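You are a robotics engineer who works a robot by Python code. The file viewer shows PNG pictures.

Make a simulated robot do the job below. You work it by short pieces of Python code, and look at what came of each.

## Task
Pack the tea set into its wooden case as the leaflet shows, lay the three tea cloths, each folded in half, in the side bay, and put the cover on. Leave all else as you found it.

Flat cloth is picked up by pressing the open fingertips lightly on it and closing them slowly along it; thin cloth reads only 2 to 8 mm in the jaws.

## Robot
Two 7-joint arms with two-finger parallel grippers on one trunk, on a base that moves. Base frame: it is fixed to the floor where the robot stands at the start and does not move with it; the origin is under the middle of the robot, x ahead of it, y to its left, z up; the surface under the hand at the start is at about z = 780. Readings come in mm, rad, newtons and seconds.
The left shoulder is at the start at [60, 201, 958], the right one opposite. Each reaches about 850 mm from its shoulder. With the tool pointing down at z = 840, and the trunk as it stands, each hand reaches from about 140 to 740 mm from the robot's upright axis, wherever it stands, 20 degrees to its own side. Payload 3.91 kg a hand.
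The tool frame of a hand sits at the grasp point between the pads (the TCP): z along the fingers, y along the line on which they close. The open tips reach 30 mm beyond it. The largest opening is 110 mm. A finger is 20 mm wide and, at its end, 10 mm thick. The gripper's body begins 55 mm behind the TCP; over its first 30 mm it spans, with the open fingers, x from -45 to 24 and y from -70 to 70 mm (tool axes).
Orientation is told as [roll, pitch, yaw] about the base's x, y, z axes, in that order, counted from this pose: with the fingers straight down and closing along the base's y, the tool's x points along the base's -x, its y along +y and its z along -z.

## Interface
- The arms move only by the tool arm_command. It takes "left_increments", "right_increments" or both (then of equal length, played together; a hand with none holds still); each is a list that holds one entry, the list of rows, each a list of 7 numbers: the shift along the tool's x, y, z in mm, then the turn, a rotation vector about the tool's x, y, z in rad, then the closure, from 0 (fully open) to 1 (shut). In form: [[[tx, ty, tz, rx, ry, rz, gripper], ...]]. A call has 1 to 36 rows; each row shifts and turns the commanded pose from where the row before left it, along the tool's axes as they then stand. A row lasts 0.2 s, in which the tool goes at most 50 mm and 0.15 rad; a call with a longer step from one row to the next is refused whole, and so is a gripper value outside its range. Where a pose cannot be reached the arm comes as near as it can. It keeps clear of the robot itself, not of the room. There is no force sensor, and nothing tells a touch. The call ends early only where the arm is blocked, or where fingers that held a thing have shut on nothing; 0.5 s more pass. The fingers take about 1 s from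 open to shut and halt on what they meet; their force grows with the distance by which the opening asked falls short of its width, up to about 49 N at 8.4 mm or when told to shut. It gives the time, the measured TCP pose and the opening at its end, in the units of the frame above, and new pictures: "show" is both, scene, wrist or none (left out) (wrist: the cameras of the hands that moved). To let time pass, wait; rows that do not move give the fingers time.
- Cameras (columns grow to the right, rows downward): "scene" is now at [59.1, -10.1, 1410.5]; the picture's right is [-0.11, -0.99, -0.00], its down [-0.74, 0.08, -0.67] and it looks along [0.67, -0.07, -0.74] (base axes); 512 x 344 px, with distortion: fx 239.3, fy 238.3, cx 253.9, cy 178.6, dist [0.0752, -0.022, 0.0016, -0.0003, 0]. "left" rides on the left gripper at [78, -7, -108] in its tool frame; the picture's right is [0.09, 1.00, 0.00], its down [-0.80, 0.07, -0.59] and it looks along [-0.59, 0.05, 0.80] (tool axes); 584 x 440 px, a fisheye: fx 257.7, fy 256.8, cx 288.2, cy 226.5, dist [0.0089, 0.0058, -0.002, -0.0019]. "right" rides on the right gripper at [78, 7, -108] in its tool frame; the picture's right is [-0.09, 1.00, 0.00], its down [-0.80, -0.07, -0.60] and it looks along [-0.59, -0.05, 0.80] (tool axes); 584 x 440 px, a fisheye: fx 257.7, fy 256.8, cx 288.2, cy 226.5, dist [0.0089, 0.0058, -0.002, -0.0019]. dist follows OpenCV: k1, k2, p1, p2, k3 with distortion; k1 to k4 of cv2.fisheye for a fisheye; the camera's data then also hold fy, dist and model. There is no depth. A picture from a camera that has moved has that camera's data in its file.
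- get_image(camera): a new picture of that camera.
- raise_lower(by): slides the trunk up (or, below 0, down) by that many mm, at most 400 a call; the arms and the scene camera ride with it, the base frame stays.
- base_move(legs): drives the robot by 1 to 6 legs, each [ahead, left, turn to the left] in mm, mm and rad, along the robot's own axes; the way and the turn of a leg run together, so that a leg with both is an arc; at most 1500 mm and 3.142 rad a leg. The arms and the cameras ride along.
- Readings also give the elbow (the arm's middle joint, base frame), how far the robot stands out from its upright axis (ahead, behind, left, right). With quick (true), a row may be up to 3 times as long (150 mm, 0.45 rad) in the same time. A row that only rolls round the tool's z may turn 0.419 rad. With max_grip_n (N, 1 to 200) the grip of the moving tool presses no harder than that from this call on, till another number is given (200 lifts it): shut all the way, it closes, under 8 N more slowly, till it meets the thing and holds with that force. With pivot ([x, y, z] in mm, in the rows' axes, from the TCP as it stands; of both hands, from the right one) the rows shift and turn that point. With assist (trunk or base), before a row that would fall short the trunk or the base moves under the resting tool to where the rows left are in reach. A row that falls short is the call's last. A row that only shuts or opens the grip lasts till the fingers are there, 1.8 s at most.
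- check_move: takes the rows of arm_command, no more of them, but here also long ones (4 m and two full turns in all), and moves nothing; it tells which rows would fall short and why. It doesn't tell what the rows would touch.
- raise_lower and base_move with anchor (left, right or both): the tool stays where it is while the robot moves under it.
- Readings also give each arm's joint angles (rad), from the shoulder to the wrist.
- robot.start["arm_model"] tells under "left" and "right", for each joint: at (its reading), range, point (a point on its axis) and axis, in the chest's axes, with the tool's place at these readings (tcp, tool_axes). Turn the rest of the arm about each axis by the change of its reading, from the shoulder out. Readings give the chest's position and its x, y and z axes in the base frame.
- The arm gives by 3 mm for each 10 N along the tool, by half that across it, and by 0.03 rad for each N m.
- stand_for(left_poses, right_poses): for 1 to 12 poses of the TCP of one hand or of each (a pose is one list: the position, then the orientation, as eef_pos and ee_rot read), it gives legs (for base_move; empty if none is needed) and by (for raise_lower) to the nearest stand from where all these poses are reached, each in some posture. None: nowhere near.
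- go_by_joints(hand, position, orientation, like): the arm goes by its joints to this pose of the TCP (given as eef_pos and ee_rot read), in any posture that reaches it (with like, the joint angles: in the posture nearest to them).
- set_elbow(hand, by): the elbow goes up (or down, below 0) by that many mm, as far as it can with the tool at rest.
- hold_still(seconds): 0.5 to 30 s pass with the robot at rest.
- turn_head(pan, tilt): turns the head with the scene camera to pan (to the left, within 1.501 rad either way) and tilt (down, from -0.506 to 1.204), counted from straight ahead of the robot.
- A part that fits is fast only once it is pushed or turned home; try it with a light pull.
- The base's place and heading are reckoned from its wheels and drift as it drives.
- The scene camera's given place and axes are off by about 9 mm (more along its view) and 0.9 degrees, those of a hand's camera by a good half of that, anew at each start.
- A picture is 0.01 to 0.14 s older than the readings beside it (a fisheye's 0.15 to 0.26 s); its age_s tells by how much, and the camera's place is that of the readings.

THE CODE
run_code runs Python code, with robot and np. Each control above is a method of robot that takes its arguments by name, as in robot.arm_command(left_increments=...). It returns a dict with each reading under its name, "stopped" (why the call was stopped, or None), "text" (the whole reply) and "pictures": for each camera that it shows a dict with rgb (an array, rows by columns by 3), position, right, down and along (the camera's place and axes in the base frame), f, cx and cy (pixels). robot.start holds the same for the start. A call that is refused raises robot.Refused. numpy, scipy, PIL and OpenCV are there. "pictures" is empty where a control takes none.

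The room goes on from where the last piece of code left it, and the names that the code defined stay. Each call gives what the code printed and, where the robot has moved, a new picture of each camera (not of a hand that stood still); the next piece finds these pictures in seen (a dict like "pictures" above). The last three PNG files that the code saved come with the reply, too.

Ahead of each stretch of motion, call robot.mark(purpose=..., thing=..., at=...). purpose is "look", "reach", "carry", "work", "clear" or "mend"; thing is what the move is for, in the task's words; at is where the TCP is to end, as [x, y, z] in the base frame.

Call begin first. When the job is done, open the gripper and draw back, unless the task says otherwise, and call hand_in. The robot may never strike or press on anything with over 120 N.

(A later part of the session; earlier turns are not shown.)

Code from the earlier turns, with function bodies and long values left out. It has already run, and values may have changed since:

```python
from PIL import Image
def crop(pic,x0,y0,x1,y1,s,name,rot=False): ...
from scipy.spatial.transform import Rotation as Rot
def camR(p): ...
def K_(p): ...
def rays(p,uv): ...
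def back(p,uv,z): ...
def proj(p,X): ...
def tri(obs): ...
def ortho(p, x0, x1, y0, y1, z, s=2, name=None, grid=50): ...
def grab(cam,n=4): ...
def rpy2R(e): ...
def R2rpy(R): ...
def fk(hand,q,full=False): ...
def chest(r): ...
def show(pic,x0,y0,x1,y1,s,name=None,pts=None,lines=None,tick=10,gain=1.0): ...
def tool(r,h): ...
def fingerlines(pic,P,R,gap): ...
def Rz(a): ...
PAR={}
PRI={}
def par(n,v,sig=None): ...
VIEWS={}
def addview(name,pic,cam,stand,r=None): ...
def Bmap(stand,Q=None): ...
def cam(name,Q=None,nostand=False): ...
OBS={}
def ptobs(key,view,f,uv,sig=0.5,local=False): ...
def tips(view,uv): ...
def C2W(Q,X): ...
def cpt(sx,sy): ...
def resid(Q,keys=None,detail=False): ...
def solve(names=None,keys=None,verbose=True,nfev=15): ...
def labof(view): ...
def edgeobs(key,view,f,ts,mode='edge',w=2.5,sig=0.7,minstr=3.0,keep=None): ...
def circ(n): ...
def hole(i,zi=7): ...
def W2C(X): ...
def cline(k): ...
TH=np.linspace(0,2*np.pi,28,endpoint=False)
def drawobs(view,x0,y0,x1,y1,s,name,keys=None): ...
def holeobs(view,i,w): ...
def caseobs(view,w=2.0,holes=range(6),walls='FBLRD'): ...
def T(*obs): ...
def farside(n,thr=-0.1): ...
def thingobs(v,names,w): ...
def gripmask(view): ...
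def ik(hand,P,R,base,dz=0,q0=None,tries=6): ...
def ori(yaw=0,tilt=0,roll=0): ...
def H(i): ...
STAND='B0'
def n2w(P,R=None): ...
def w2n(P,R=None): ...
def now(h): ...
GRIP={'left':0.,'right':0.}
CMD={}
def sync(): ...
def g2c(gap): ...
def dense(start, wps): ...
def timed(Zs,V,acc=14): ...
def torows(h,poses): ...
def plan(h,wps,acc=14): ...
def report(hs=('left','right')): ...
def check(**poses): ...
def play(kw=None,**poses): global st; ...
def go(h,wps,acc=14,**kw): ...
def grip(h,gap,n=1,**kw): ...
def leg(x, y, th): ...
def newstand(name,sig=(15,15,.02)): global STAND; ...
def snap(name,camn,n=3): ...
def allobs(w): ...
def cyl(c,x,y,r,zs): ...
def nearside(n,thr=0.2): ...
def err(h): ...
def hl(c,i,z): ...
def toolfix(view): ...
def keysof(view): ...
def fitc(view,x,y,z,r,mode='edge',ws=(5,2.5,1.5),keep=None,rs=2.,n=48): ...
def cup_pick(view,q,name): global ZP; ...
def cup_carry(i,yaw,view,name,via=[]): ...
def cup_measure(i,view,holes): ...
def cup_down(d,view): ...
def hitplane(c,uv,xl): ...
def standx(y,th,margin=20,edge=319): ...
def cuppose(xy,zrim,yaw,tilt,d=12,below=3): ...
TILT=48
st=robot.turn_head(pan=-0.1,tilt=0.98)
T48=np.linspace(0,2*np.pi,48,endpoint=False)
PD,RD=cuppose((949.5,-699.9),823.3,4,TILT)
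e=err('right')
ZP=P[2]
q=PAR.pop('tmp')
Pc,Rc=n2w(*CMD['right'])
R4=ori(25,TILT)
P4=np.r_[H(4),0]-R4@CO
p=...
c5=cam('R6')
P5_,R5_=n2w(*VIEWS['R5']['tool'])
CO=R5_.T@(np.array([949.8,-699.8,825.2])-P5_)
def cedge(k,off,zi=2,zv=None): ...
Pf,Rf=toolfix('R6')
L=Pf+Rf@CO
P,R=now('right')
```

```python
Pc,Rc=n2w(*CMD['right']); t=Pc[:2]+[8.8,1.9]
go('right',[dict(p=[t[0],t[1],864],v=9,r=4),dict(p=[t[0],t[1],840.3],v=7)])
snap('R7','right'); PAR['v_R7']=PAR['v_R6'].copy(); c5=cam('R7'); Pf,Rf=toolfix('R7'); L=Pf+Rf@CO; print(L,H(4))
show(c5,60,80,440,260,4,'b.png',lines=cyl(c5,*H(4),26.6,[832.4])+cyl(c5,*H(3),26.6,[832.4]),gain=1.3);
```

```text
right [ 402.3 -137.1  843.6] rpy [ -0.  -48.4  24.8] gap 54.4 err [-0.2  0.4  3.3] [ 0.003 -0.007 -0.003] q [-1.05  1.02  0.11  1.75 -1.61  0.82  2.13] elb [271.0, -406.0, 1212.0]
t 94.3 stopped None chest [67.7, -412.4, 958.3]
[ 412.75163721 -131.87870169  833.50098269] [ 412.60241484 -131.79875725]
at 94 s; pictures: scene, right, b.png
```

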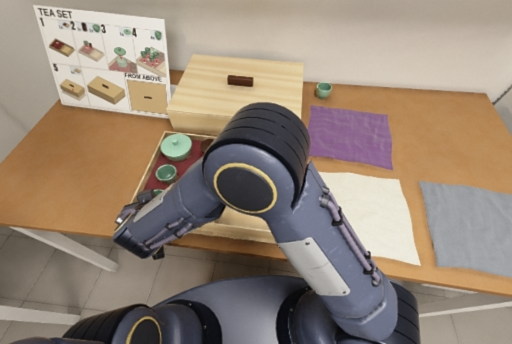

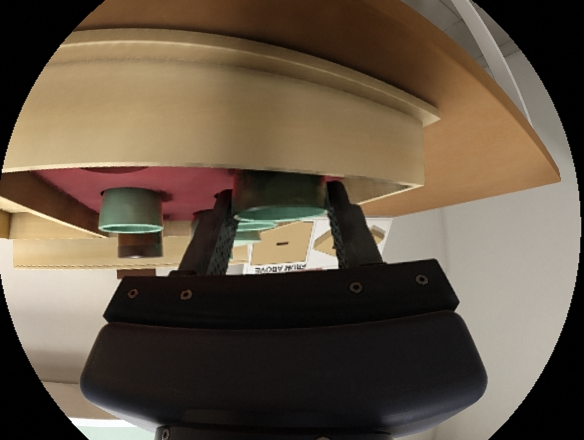

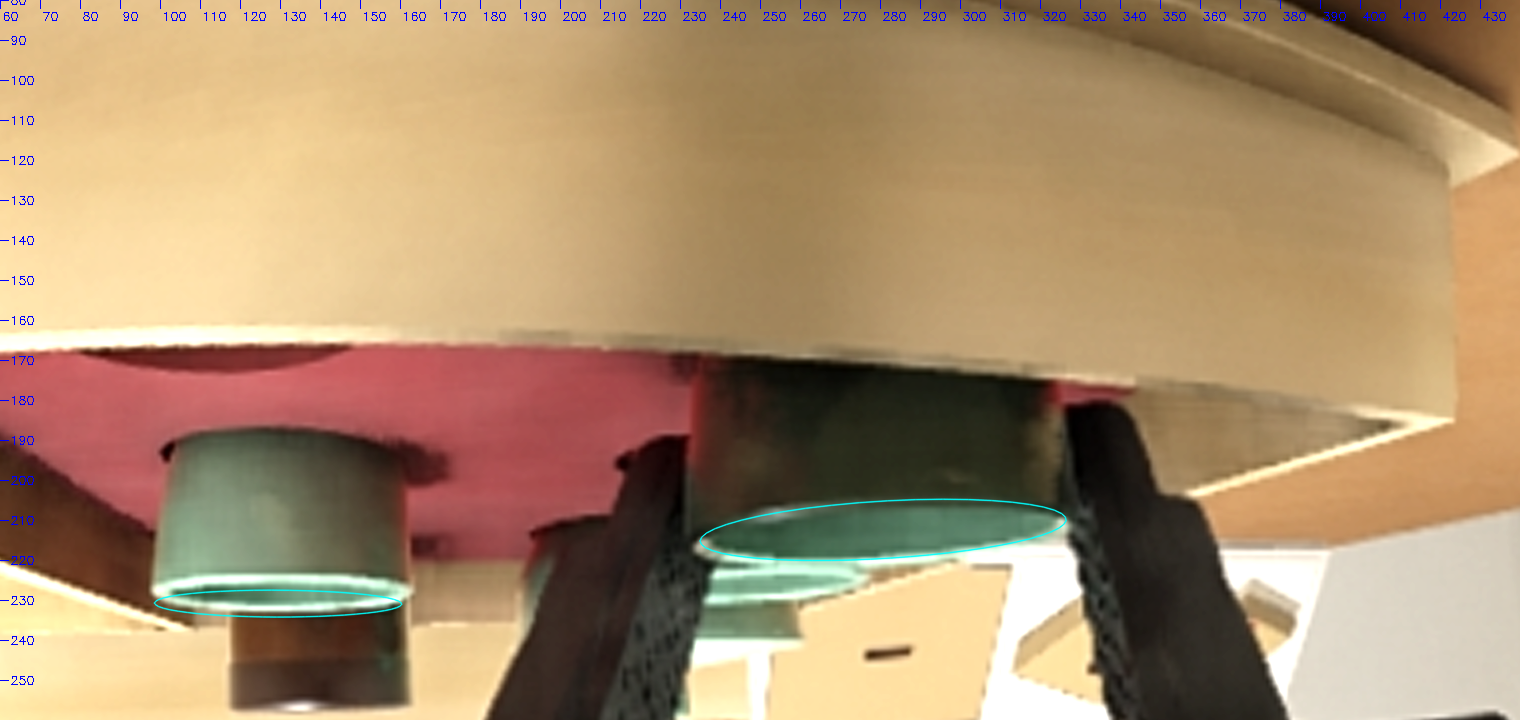

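```python
P,R=n2w(*CMD['right'])
robot.mark(purpose="clear",thing="third cup",at=[float(P[0]),float(P[1]),900])
play(dict(max_grip_n=200),right=[(P+[0,0,1.5],R,g2c(69))]*2)
snap('R8','right')
PC,RC=cuppose((946,-621.2),825,4,TILT,below=4)
robot.mark(purpose="reach",thing="fourth cup",at=[float(x) for x in PC])
p=plan('right',[dict(p=P+[-5,-3,75],r=35),dict(p=[560,-540,950],R=ori(15,TILT),r=120),dict(p=PC+[-130,-15,110],R=RC,r=80,gap=70),dict(p=PC+[-22,-1.5,42])])
check(right=p); play(right=p)
snap('R9','right'); c5=cam('R9')
a=show(c5,180,80,460,250,5,lines=cyl(c5,947,-621,26.5,[824.5]))
snap('S10','scene'); show(cam('S10'),120,120,240,230,8,'a.png',lines=sum([cyl(cam('S10'),*H(i),26.5,[832.4]) for i in(2,3,4)],[])); Image.fromarray(a).save('b.png')
```

```text
right [ 401.9 -137.1  842.8] rpy [  0.2 -47.8  24.7] gap 69.4 err [-0.6  0.4  1. ] [ 0.     0.004 -0.003] q [-1.05  1.01  0.11  1.74 -1.6   0.81  2.12] elb [272.0, -407.0, 1212.0]
t 94.9 stopped None chest [67.7, -412.4, 958.2]
check: 23 rows; every row is in reach
right [ 910.5 -624.6  875.8] rpy [  0.1 -47.9   3.9] gap 69.4 err [-0.1 -1.   0.8] [ 0.001  0.002 -0.   ] q [ 0.27  1.03  0.24  0.8  -0.74  0.48  0.22] elb [461.0, -682.0, 1094.0]
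t 100.0 stopped None chest [68.8, -413.6, 958.2]
at 100 s; pictures: scene, right, a.png, b.png
```

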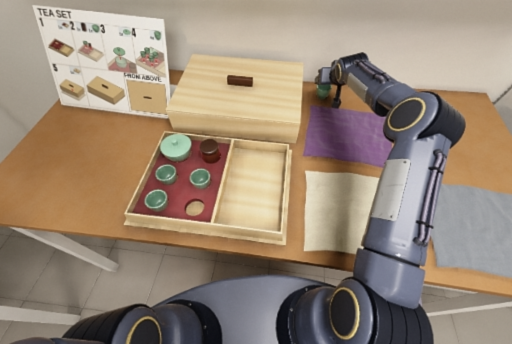

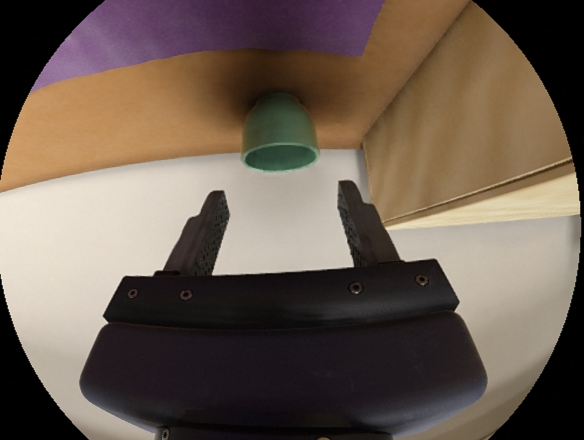

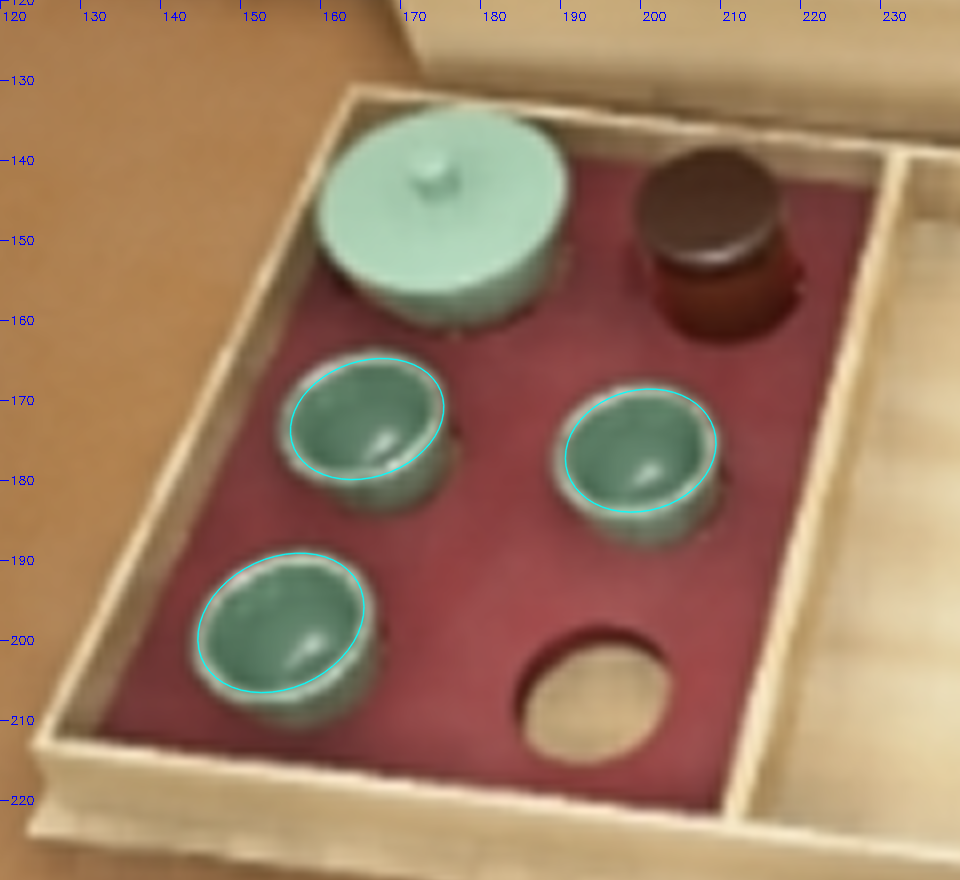

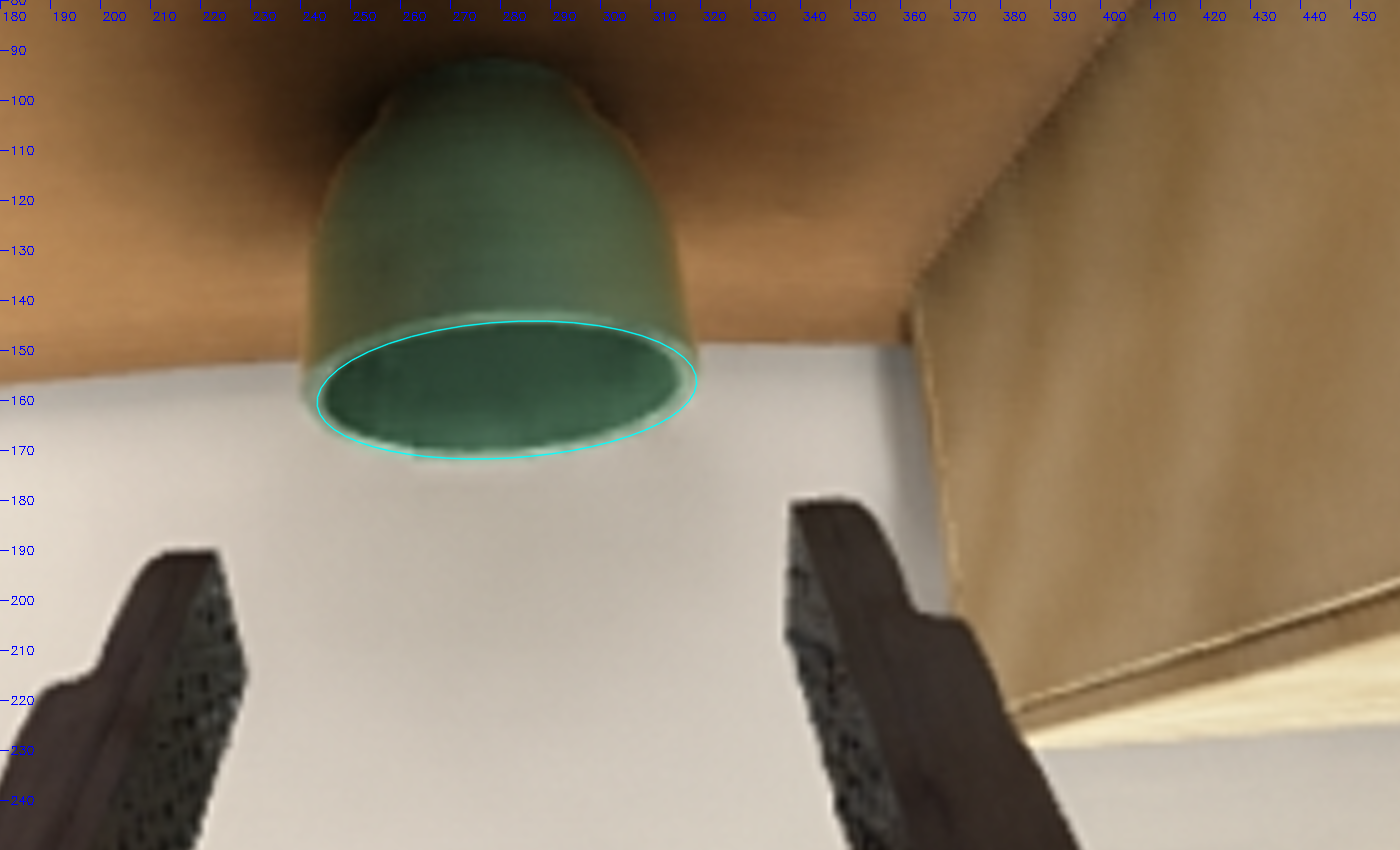

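```python
PC,RC=cuppose((948.5,-621.7),824.5,4,TILT,below=3); e=err('right')
go('right',[dict(p=PC-e+[-4,-.3,18],v=16,r=10,gap=68),dict(p=PC-e,v=12)])
grip('right',0,max_grip_n=20)
snap('R10','right'); P,R=now('right'); ZP=P[2]; L=P+R@CO; print(L)
c5=cam('R10'); show(c5,200,110,380,250,6,'a.png',lines=cyl(c5,L[0],L[1],26.6,[L[2]]),gain=1.4)
c5=cam('R5'); P,R=n2w(*VIEWS['R5']['tool']); L=P+R@CO; show(c5,200,110,380,250,6,'b.png',lines=cyl(c5,L[0],L[1],26.6,[L[2]]),gain=1.4);
```

```text
right [ 935.  -622.1  834.1] rpy [  0. -48.   4.] gap 69.4 err [-0.3 -0.4  1.3] [ 0. -0.  0.] q [ 0.27  1.2   0.27  0.6  -0.72  0.5   0.14] elb [481.0, -668.0, 1045.0]
t 101.6 stopped None chest [68.9, -413.6, 958.2]
right [ 934.4 -621.8  834.3] rpy [  0.  -48.1   4. ] gap 54.7 err [-0.9 -0.1  1.5] [ 0.    -0.001  0.   ] q [ 0.27  1.19  0.27  0.61 -0.72  0.49  0.14] elb [481.0, -669.0, 1046.0]
t 103.3 stopped None chest [68.7, -413.5, 958.3]
[ 949.06093064 -620.91142223  825.94394303]
at 103 s; pictures: scene, right, a.png, b.png
```

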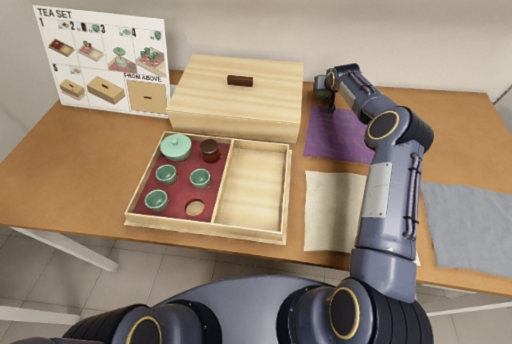

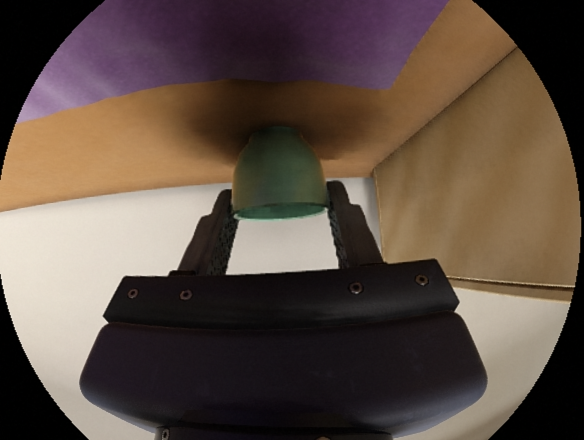

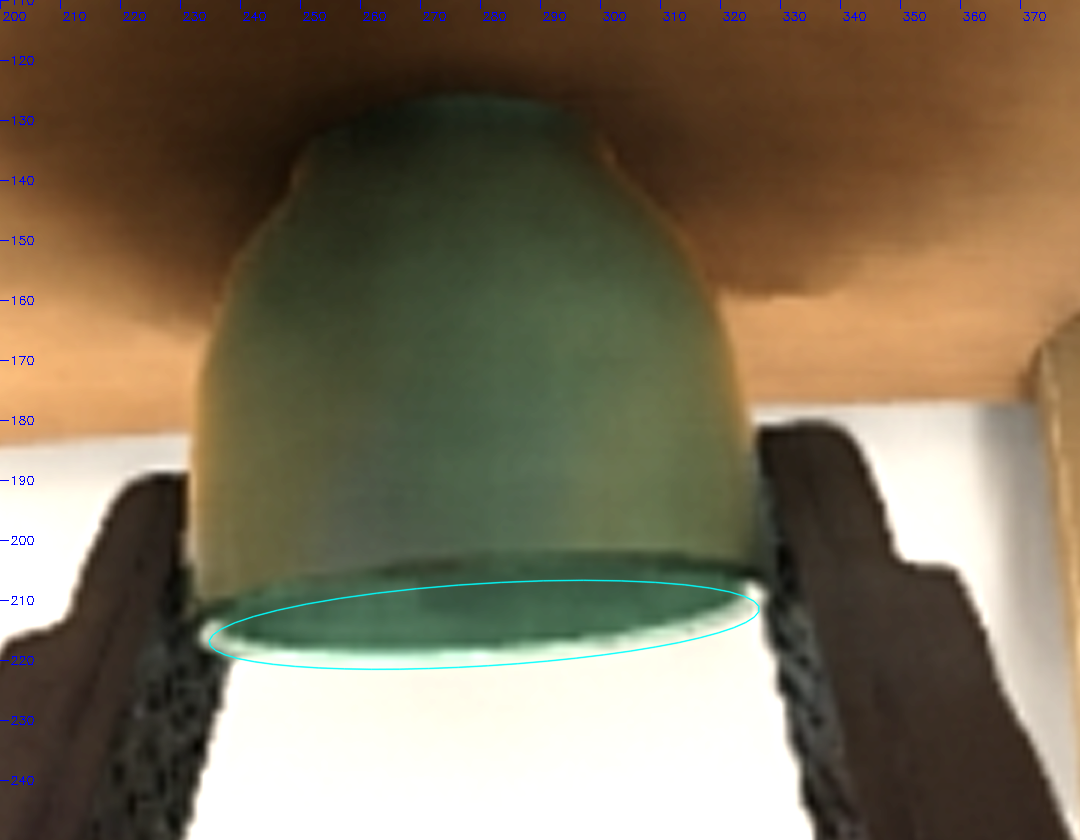

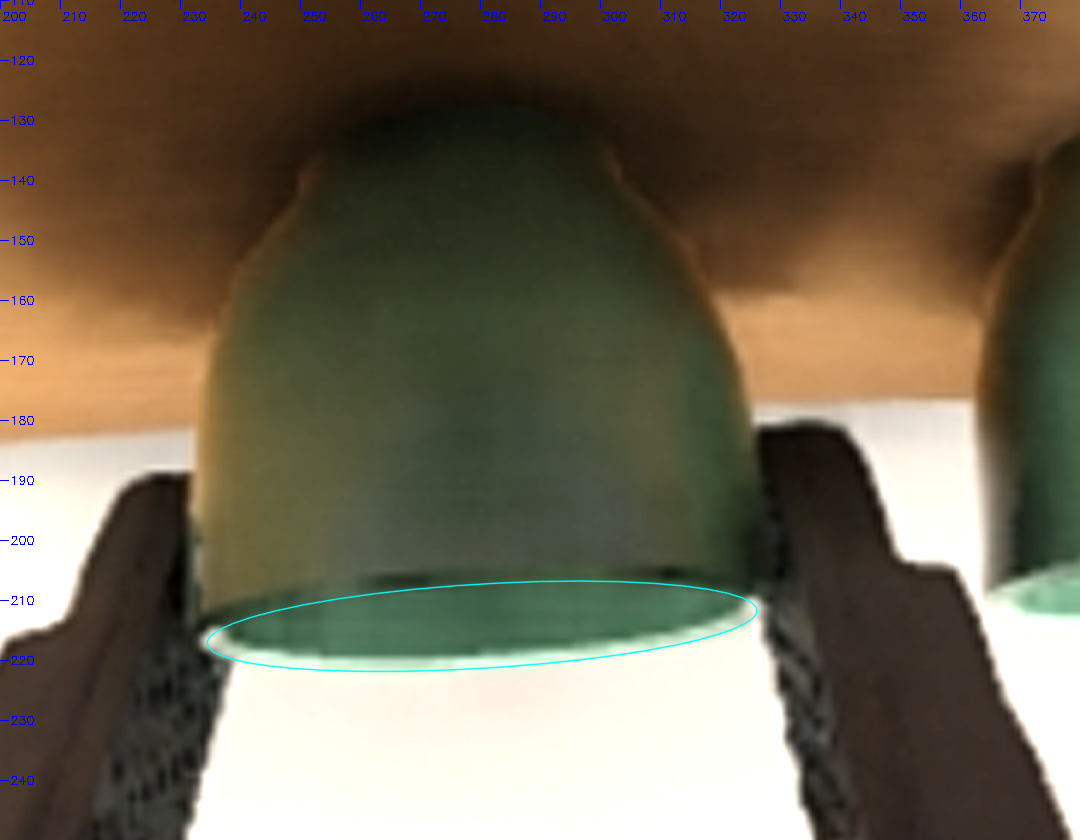

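```python
Pc,Rc=n2w(*CMD['right']); R4=ori(25,TILT); CO2=CO+R4.T@np.array([-.7,-.3,-1.3])
P5=np.r_[np.array([402.5,-137.5])+H(5)-H(4)+[.6,.3],ZP+9.8]
robot.mark(purpose="carry",thing="fourth cup",at=[float(x) for x in P5])
p=plan('right',[dict(p=Pc+[-8,0,45],r=25),dict(p=Pc+[-200,-10,115],r=100),dict(p=[540,-520,940],R=ori(15,TILT),r=100),dict(p=P5+[0,0,70],R=R4,r=25),dict(p=P5+[0,0,26],v=20)])
check(right=p); play(right=p)
snap('R11','right'); PRI['v_R11']=(PAR['v_R6'].copy(),np.array([2,2,2,.005,.005,.005])); PAR['v_R11']=PAR['v_R6'].copy()
Pf,Rf=toolfix('R11'); L=Pf+Rf@CO2; c5=cam('R11'); print(L,H(5))
show(c5,100,60,500,260,3.8,'b.png',lines=cyl(c5,L[0],L[1],26.6,[L[2]])+hl(c5,5,803.7)+sum([cyl(c5,*H(j),26.6,[832.4]) for j in(2,3,4)],[])+[proj(c5,cline(k)(PAR,np.linspace(-1,1,40))) for k in'FLD'],gain=1.2);
```

```text
check: 22 rows; every row is in reach
right [ 396.4 -236.3  870.8] rpy [  0.1 -47.8  24.8] gap 54.7 err [-1.1  0.6  0.7] [-0.     0.004 -0.002] q [-1.1   0.75 -0.01  2.1  -1.68  0.72  2.25] elb [245.0, -478.0, 1262.0]
t 108.2 stopped None chest [67.7, -412.7, 958.5]
[ 406.0565081  -231.38015645  859.27462861] [ 406.96824871 -231.55355346]
at 108 s; pictures: scene, right, b.png
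```

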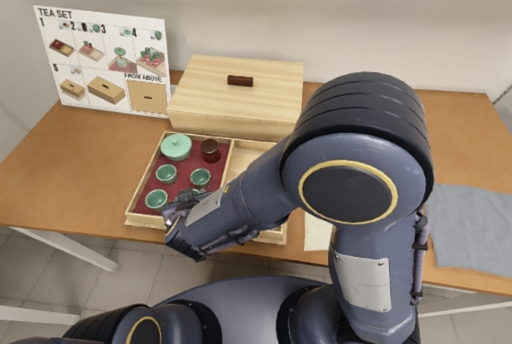

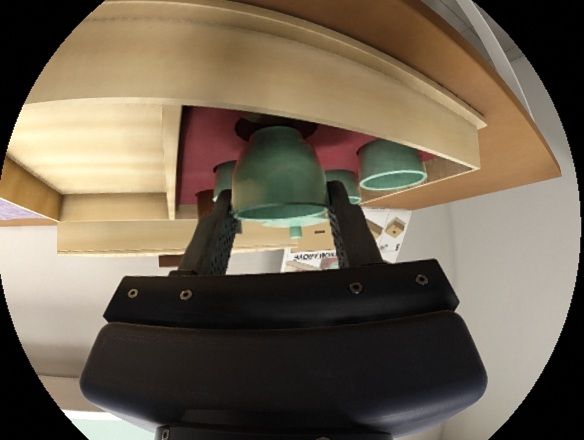

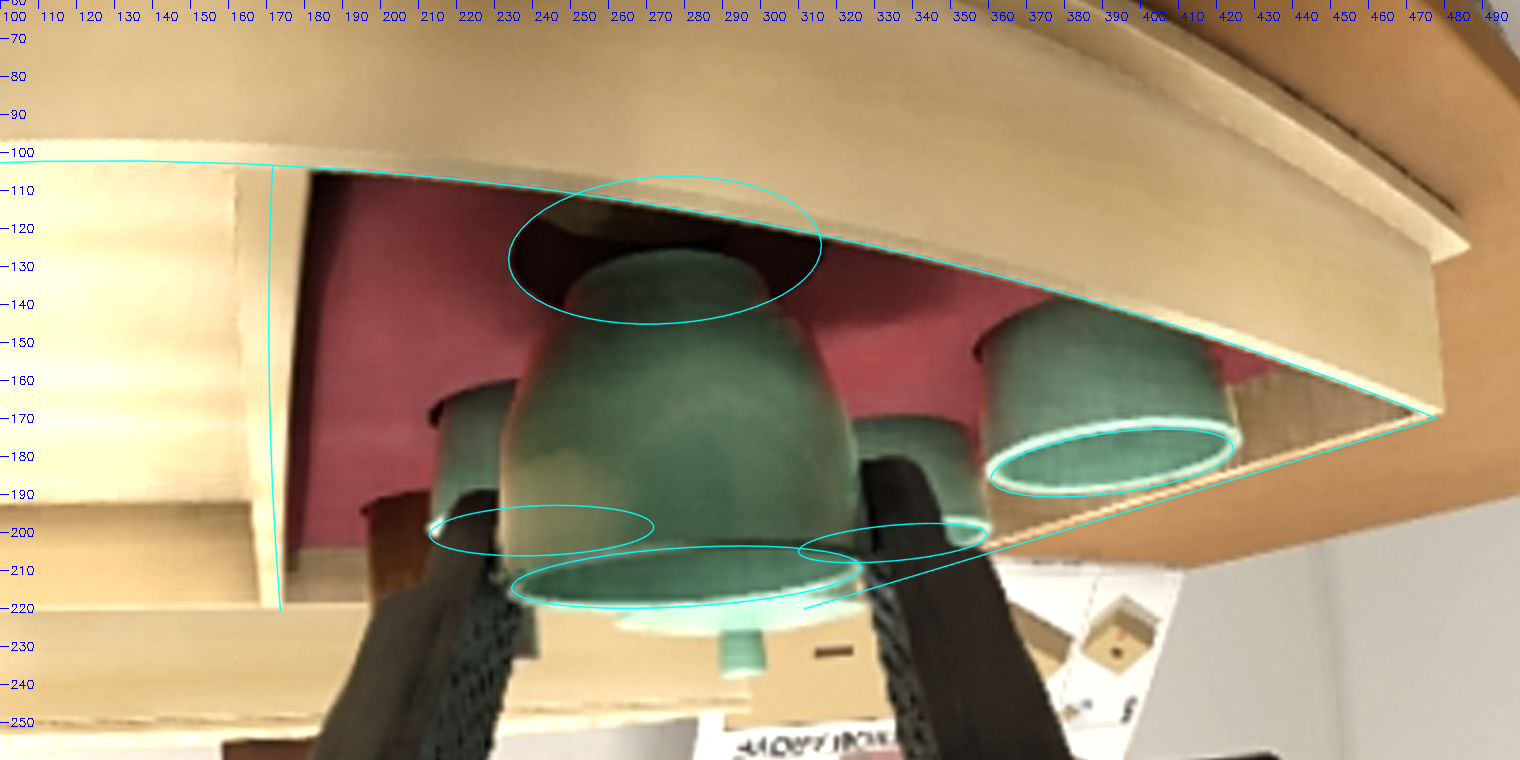

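```python
Pc,Rc=n2w(*CMD['right']); t=Pc[:2]+[0.5,0]
go('right',[dict(p=[t[0],t[1],864],v=9,r=3),dict(p=[t[0],t[1],ZP+9.8-.7-1.4],v=7)])
print('dz',now('right')[0][2]-ZP)
```

```text
right [ 397.3 -236.1  844.4] rpy [  0.2 -48.   24.7] gap 54.7 err [-0.7  0.8  2.4] [ 0.002  0.001 -0.003] q [-1.09  0.82 -0.02  2.11 -1.79  0.72  2.39] elb [252.0, -456.0, 1250.0]
t 109.5 stopped None chest [67.7, -412.6, 958.5]
dz 10.100000000000023
at 109 s; pictures: scene, right
```

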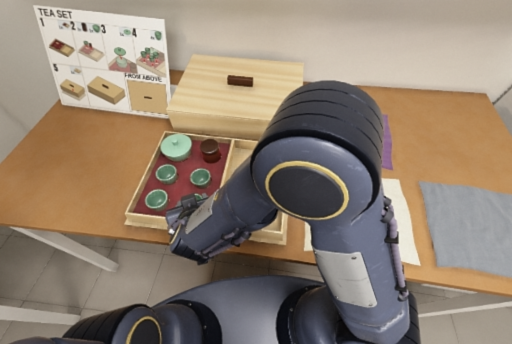

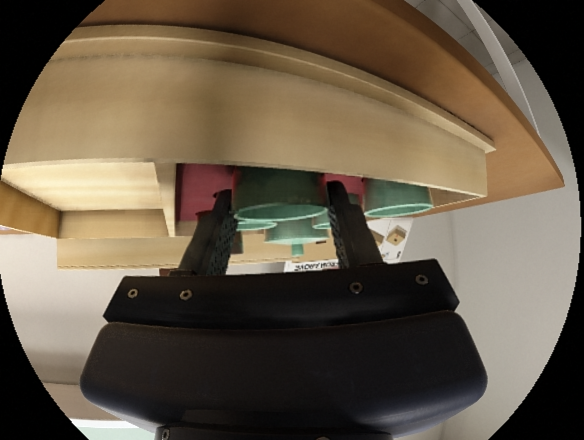

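```python
def orthoC(p,x0,x1,y0,y1,z,s=2,name=None,grid=50):
    # top view in the case's frame
    q=dict(p); c=PAR['case']; Rc=Rz(-c[2]); q['position']=Rc@(p['position']-[c[0],c[1],0])
    for k in('right','down','along'): q[k]=Rc@p[k]
    return ortho(q,x0,x1,y0,y1,z,s,name,grid)
orthoC(cam('S8'),-220,500,-950,50,781,1.5,'a.png')
orthoC(cam('R2'),-220,400,-950,-100,781,1.7,'b.png');
```

```text
at 109 s; pictures: a.png, b.png
```

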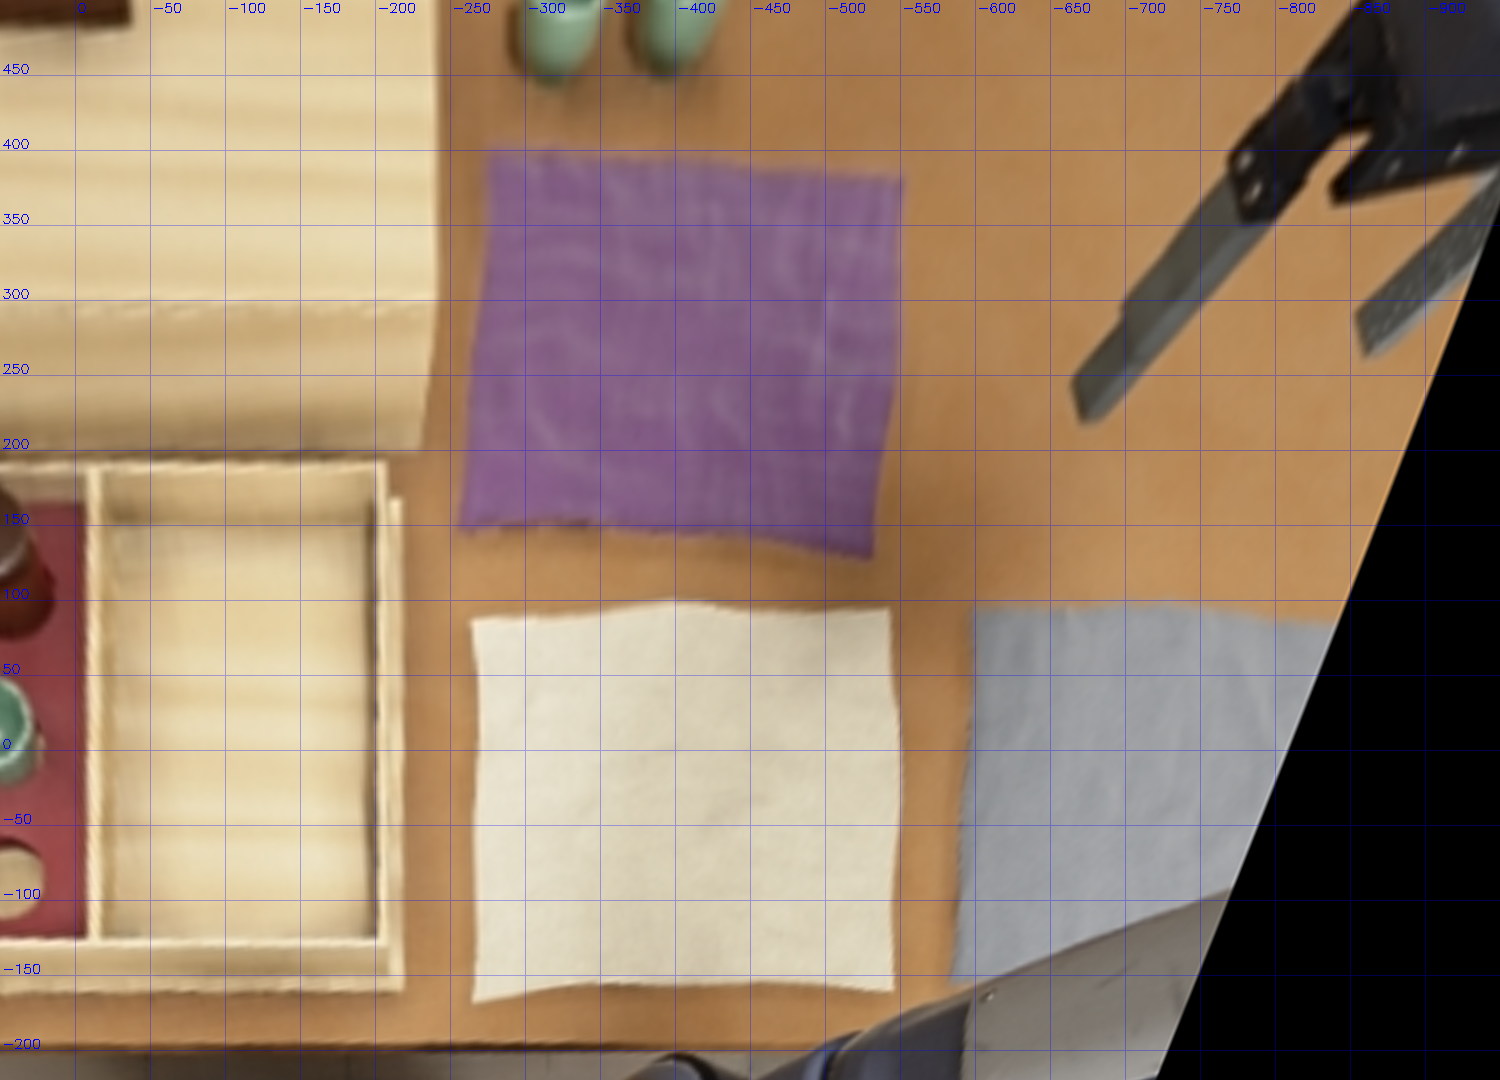

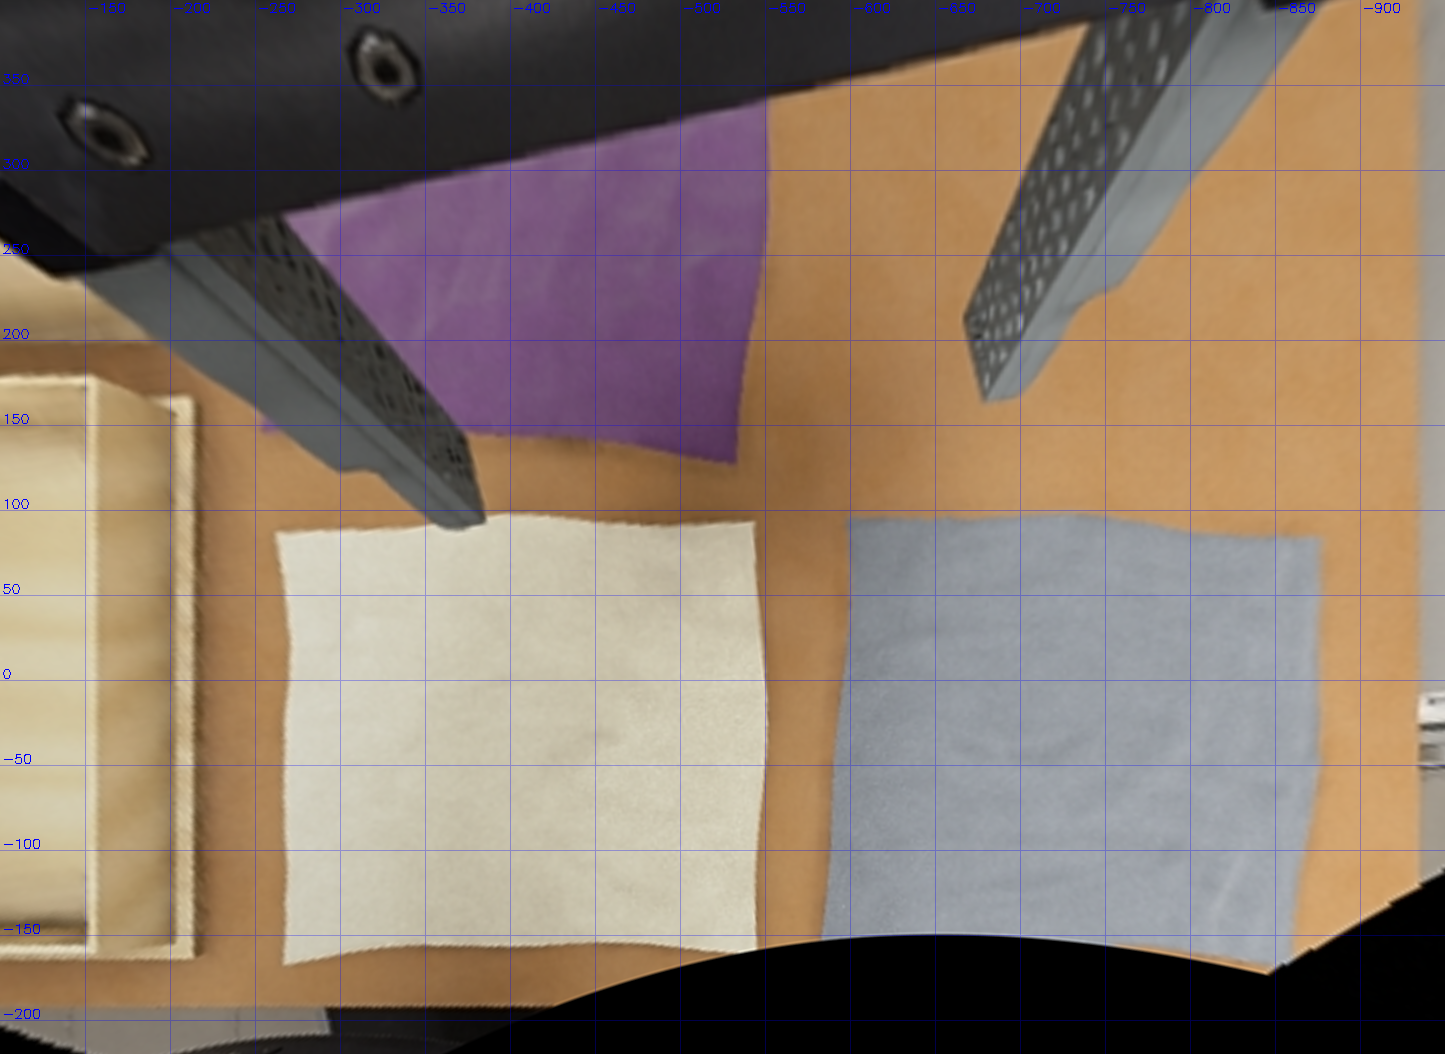

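```python
def CW(x,y,z): return C2W(PAR,[x,y,z])
TD=np.degrees(PAR['case'][2])
def plan2(wl,wr,acc=14):
    ZL,V,RL=dense((*n2w(*CMD['left']),GRIP['left']),wl); ZR,V2,RR=dense((*n2w(*CMD['right']),GRIP['right']),wr)
    if len(ZL)!=len(ZR):
        u=np.linspace(0,1,400); rs=lambda Z:np.stack([np.interp(u,np.linspace(0,1,len(Z)),Z[:,k]) for k in range(7)],1)
        V=np.interp(u,np.linspace(0,1,len(V)),V); ZL,ZR=rs(ZL),rs(ZR)
    ZL,ZR=timed([ZL,ZR],V,acc)
    f=lambda Z,Ra:[(z[:3],Rot.from_rotvec(z[3:6]).as_matrix()@Ra,z[6]) for z in Z]
    return dict(left=f(ZL,RL),right=f(ZR,RR))
def segd(a,b,c,d):
    t=np.linspace(0,1,15); A=a+(b-a)*t[:,None]; B=c+(d-c)*t[:,None]; return np.linalg.norm(A[:,None]-B[None],axis=2).min()
def caps(hand,q):
    P,A,pts=fk(hand,q,True); sh,el,wr=pts[1],pts[3],pts[5]
    return [(sh,el,62),(el,wr,55),(wr,P-A[:,2]*110,48),(P+A@[-10,-50,-85],P+A@[-10,50,-85],38),(P+A@[78,0,-115],P+A@[40,0,-140],27)]
def clear2(ql,qr): return min((segd(a,b,c,d)-r-s,i,j) for i,(a,b,r) in enumerate(caps('left',ql)) for j,(c,d,s) in enumerate(caps('right',qr)))
def baseC(x,y,h): w=CW(x,y,0); return (w[0],w[1],PAR['case'][2]+np.radians(h))
QL=[-0.5,0.7,0.15,1.7,-.44,1.0,.5]; QR=[0.2,0.5,0.05,1.6,-.3,1.0,-.3]
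def test2(b,near,far,tn=0,tf=0,z=810,dz=0,swap=False):
    hn,hf=('right','left') if swap else ('left','right'); q0={'left':QL,'right':QR}
    a=ik(hn,CW(*near,z),ori(TD,tn),b,dz,q0[hn],2); c=ik(hf,CW(*far,z),ori(TD,tf),b,dz,q0[hf],2); q={hn:a[1],hf:c[1]}
    d=clear2(q['left'],q['right']); return (float(a[0]),float(c[0]),int(d[0]),d[1],d[2],'elb',float(a[1][3]),float(c[1][3]))
cur=(66.4,-420,0.1743); print(W2C([66.4,-420,0]))
for nm,b in[('cur',cur),('-260',baseC(-390,-260,0)),('-330',baseC(-390,-330,0)),('-380',baseC(-390,-380,0)),('-330,10',baseC(-420,-330,10))]:
    print(nm,'white',test2(b,(-121,-405),(62,-405)),'up',test2(b,(-105,-405),(80,-405),z=980),'bay',test2(b,(-92,-56),(92,-56),z=830),'purple',test2(b,(180,-396),(350,-410),20,22))
```

```text
[-424.51435363 -168.04129195    0.        ]
cur white (0.0, 0.0, -3, 1, 0, 'elb', 1.2, 1.86) up (0.0, 0.0, -55, 1, 1, 'elb', 0.88, 1.56) bay (0.0, 0.0, 32, 2, 4, 'elb', 2.03, 1.33) purple (23.7, 0.0, -37, 1, 1, 'elb', 0.06, 0.81)
-260 white (0.0, 0.0, 26, 2, 4, 'elb', 1.78, 1.82) up (0.0, 0.0, -22, 1, 1, 'elb', 1.52, 1.52) bay (0.0, 0.0, 30, 2, 4, 'elb', 2.36, 0.87) purple (0.0, 0.0, -47, 1, 1, 'elb', 1.09, 0.73)
-330 white (0.0, 0.0, 27, 2, 4, 'elb', 2.0, 1.76) up (0.0, 0.0, -3, 1, 1, 'elb', 1.73, 1.46) bay (0.0, 0.0, 29, 2, 4, 'elb', 2.32, 0.35) purple (0.0, 0.0, -40, 1, 1, 'elb', 1.3, 0.64)
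-380 white (0.0, 0.0, 31, 2, 4, 'elb', 2.14, 1.68) up (0.0, 0.0, 10, 1, 1, 'elb', 1.85, 1.39) bay (0.0, 19.7, 20, 2, 4, 'elb', 2.26, 0.06) purple (0.0, 0.0, -39, 1, 1, 'elb', 1.42, 0.52)
-330,10 white (0.0, 0.0, 27, 2, 4, 'elb', 1.82, 1.79) up (0.0, 0.0, -3, 1, 1, 'elb', 1.55, 1.49) bay (0.0, 0.0, 28, 2, 4, 'elb', 2.11, 0.53) purple (0.0, 0.0, -37, 1, 1, 'elb', 0.96, 0.7)
at 109 s; pictures: none, as the robot has not moved
```

```python
def curbase(): w=n2w(np.array([*st['chest position'][:2],0.])); a=st['chest axes'][0]; return (w[0]-1.3,w[1],np.arctan2(a[1],a[0])+PAR[STAND][2])
def virt(b,P,R):
    c=curbase(); D=Rz(c[2]-b[2]); return D@(np.array(P,float)-[b[0],b[1],0])+[c[0],c[1],0],D@R
def robpose(x,y,z,yaw=0,tilt=0):
    c=curbase(); return Rz(c[2])@np.array([x,y,z],float)+[c[0],c[1],0],ori(np.degrees(c[2])+yaw,tilt)
def vcheck(b,seq,pre=True):
    L=[];Rr=[]
    if pre:
        P,R=n2w(*CMD['right']); L+=[(*n2w(*CMD['left']),.5)]*2+[(*robpose(330,200,1000),.5)]; Rr+=[(P+[0,0,100],R,.5),(*robpose(450,-200,1000),.5),(*robpose(450,-200,1000),.5)]
    for l,r_ in seq: L.append((*virt(b,*l),.5)); Rr.append((*virt(b,*r_),.5))
    a=robot.check_move(left_increments=[torows('left',L)[0]],right_increments=[torows('right',Rr)[0]]); return a['text']
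def pp(x,y,z,tilt=0,roll=0,yaw=0): return CW(x,y,z),ori(TD+yaw,tilt,roll)
white=[(pp(-121,-405,880),pp(62,-405,880)),(pp(-121,-405,810),pp(62,-405,810)),(pp(-92,-370,970),pp(92,-370,970)),(pp(-92,-190,930),pp(92,-190,930)),(pp(-92,-56,830),pp(92,-56,830))]
for nm,b in[('cur',curbase()),('-260',baseC(-385,-260,0)),('-300',baseC(-385,-300,0)),('-330',baseC(-385,-330,0)),('-380',baseC(-385,-380,0))]:
    print(nm,vcheck(b,white)[:700],'\n')
```

```text
cur left hand would fall short: row 6 (row 6: the arm would meet the other arm; short by 32.0 mm and 0.0 rad; the last pose is in reach with the trunk moved by -50.0 mm; with assist the robot looks for a place from which the rows are in reach) 

-260 every row is in reach 

-300 every row is in reach 

-330 every row is in reach 

-380 right hand would fall short: row 8 (row 8: joint 4 at its end (1 is at the shoulder); short by 43.0 mm and 0.0 rad; no clear posture reaches the last pose from here; it does with the base 71.0 mm ahead and 71.0 to the left; it does with the tool turned by [0.524, 0.087, 0.0] rad about the base axes; with assist the robot looks for a place from which the rows are in reach)
at 109 s; pictures: scene
```

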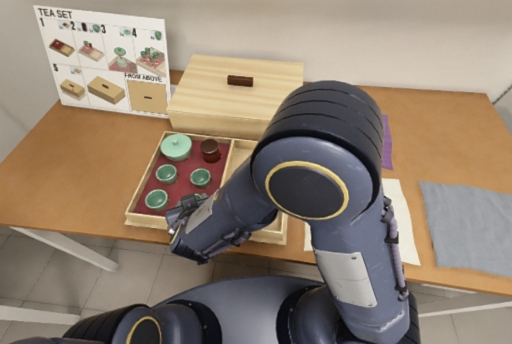

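```python
for y in(-310,-340):
  for tn,tf in((0,20),(20,22),(30,22),(0,28),(30,30)):
    dn=30*np.sin(np.radians(tn)); df=30*np.sin(np.radians(tf))
    seq=[(pp(180-dn-30,-396,880,tn),pp(360-df-30,-410,880,tf)),(pp(180-dn,-396,810,tn),pp(360-df,-410,810,tf)),(pp(130-dn,-396,970,tn),pp(310-df,-410,970,tf)),(pp(-92-dn,-300,970,tn),pp(88-df,-300,970,tf)),(pp(-92-dn,-56,830,tn),pp(88-df,-56,830,tf))]
    print(y,tn,tf,vcheck(baseC(-383,y,0),seq)[:260])
for y in(-500,-550,-600):
    seq=[(pp(-120,-723,880),pp(61,-736,880)),(pp(-120,-723,810),pp(61,-736,810)),(pp(-100,-690,970),pp(81,-700,970))]
    print('grey',y,vcheck(baseC(-385,y,0),seq)[:260])
```

```text
-310 0 20 left hand would fall short: row 4 (row 4: the arm would meet the other arm; short by 35.0 mm and 0.0 rad; another posture of the arm reaches the last pose; with assist the robot looks for a place from which the rows are in reach)
-310 20 22 left hand would fall short: row 6 (row 6: the arm would meet the other arm; short by 118.0 mm and 0.0 rad; another posture of the arm reaches the last pose; with assist the robot looks for a place from which the rows are in reach)
-310 30 22 left hand would fall short: row 8 (row 8: joint 4 at its end (1 is at the shoulder); short by 105.0 mm and 0.0 rad; the last pose is in reach with the trunk moved by -50.0 mm; with assist the robot looks for a place from which the rows are in reach)
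-310 0 28 left hand would fall short: row 4, 5, 6 (row 4: the arm would meet the other arm; short by 28.0 mm and 0.0 rad; another posture of the arm reaches the last pose; with assist the robot looks for a place from which the rows are in reach)
right hand would fall sh
-310 30 30 left hand would fall short: row 8 (row 8: joint 4 at its end (1 is at the shoulder); short by 105.0 mm and 0.0 rad; the last pose is in reach with the trunk moved by -50.0 mm; with assist the robot looks for a place from which the rows are in reach)
-340 0 20 left hand would fall short: row 4 (row 4: the arm would meet the other arm; short by 14.0 mm and 0.0 rad; another posture of the arm reaches the last pose; with assist the robot looks for a place from which the rows are in reach)
right hand would fall short: r
-340 20 22 left hand would fall short: row 6 (row 6: the arm would meet the other arm; short by 34.0 mm and 0.0 rad; another posture of the arm reaches the last pose; with assist the robot looks for a place from which the rows are in reach)
-340 30 22 left hand would fall short: row 8 (row 8: the arm would meet the robot's body; short by 123.0 mm and 0.0 rad; the last pose is in reach with the trunk moved by -50.0 mm; with assist the robot looks for a place from which the rows are in reach)
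-340 0 28 left hand would fall short: row 4, 5, 6 (row 4: the arm would meet the other arm; short by 23.0 mm and 0.0 rad; another posture of the arm reaches the last pose; with assist the robot looks for a place from which the rows are in reach)
right hand would fall sh
-340 30 30 left hand would fall short: row 8 (row 8: the arm would meet the robot's body; short by 123.0 mm and 0.0 rad; the last pose is in reach with the trunk moved by -50.0 mm; with assist the robot looks for a place from which the rows are in reach)
grey -500 every row is in reach
grey -550 every row is in reach
grey -600 every row is in reach
at 109 s; pictures: scene
```

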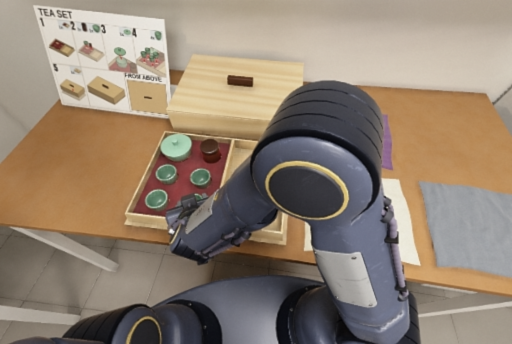

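```python
P,R=n2w(*CMD['right'])
robot.mark(purpose="clear",thing="fourth cup",at=[float(P[0]),float(P[1]),930])
play(dict(max_grip_n=200),right=[(P+[0,0,1.5],R,g2c(69))]*2)
Pl,Rl=n2w(*CMD['left']); a,Ra=robpose(277,-60,960); b_,Rb=robpose(470,-100,960)
p=plan2([dict(p=Pl+(a-Pl)*.06+[10,0,0],r=35),dict(p=a,R=Ra,gap=50)],[dict(p=P+[-3,-2,85],r=35),dict(p=b_,R=Rb,gap=50)])
a_=check(**p)
```

```text
right [ 397.4 -237.3  844.2] rpy [  0.2 -48.   24.7] gap 68.7 err [-0.6 -0.4  0.7] [ 0.002  0.001 -0.003] q [-1.09  0.82 -0.02  2.11 -1.79  0.72  2.39] elb [252.0, -456.0, 1250.0]
t 110.8 stopped None chest [67.7, -412.7, 958.5]
check: 17 rows; every row is in reach
at 111 s; pictures: scene, right
```

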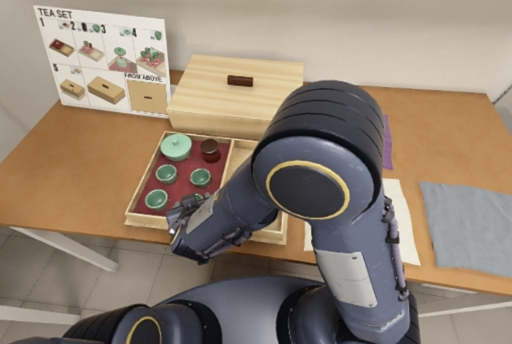

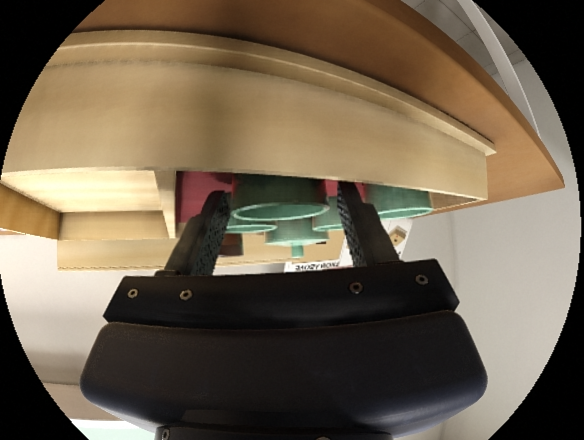

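```python
play(dict(max_grip_n=200),**p)
robot.mark(purpose="reach",thing="white tea cloth",at=[float(x) for x in CW(62,-405,810)])
b=baseC(-400,-300,0); lg=leg(*b); print(lg)
st=robot.base_move(legs=[lg]); print(st['stopped'],st['robot x, y, heading'])
newstand('B3',(6,6,.01)); snap('S11','scene'); snap('L23','left'); snap('R12','right'); report()
```

```text
left [ 350.6 -430.4  959.4] rpy [0.3 0.2 9.8] gap 49.0 err [ 1.1 -0.7 -0.6] [ 0.004  0.004 -0.003] q [-0.62  0.48  0.45  1.83 -0.39  1.23  1.25] elb [212.0, -166.0, 1272.0]
right [ 546.  -436.2  960.9] rpy [-0.1 -0.1 10.2] gap 49.6 err [-0.5 -0.6  0.9] [-0.002 -0.002  0.004] q [-0.3   0.5   0.13  1.53 -0.4   1.28  0.56] elb [323.0, -631.0, 1254.0]
t 115.4 stopped None chest [68.7, -414.1, 958.5]
[10.173984013677593, -134.21933048604046, -0.232897700692729]
None [84.5, -549.7, -0.065]
left [ 356.  -629.3  959.4] rpy [ 0.1 -0.2 -3.9] gap 49.0 err [0. 0. 0.] [0. 0. 0.] q [-0.62  0.48  0.45  1.83 -0.4   1.22  1.26] elb [283.0, -338.0, 1272.0]
right [ 544.3 -681.3  961. ] rpy [-0.1 -0.1 -3.5] gap 49.6 err [0. 0. 0.] [0. 0. 0.] q [-0.3   0.5   0.13  1.54 -0.4   1.28  0.56] elb [280.0, -817.0, 1254.0]
t 117.1 stopped None chest [85.2, -546.4, 958.5]
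at 117 s; pictures: scene, right, left
```

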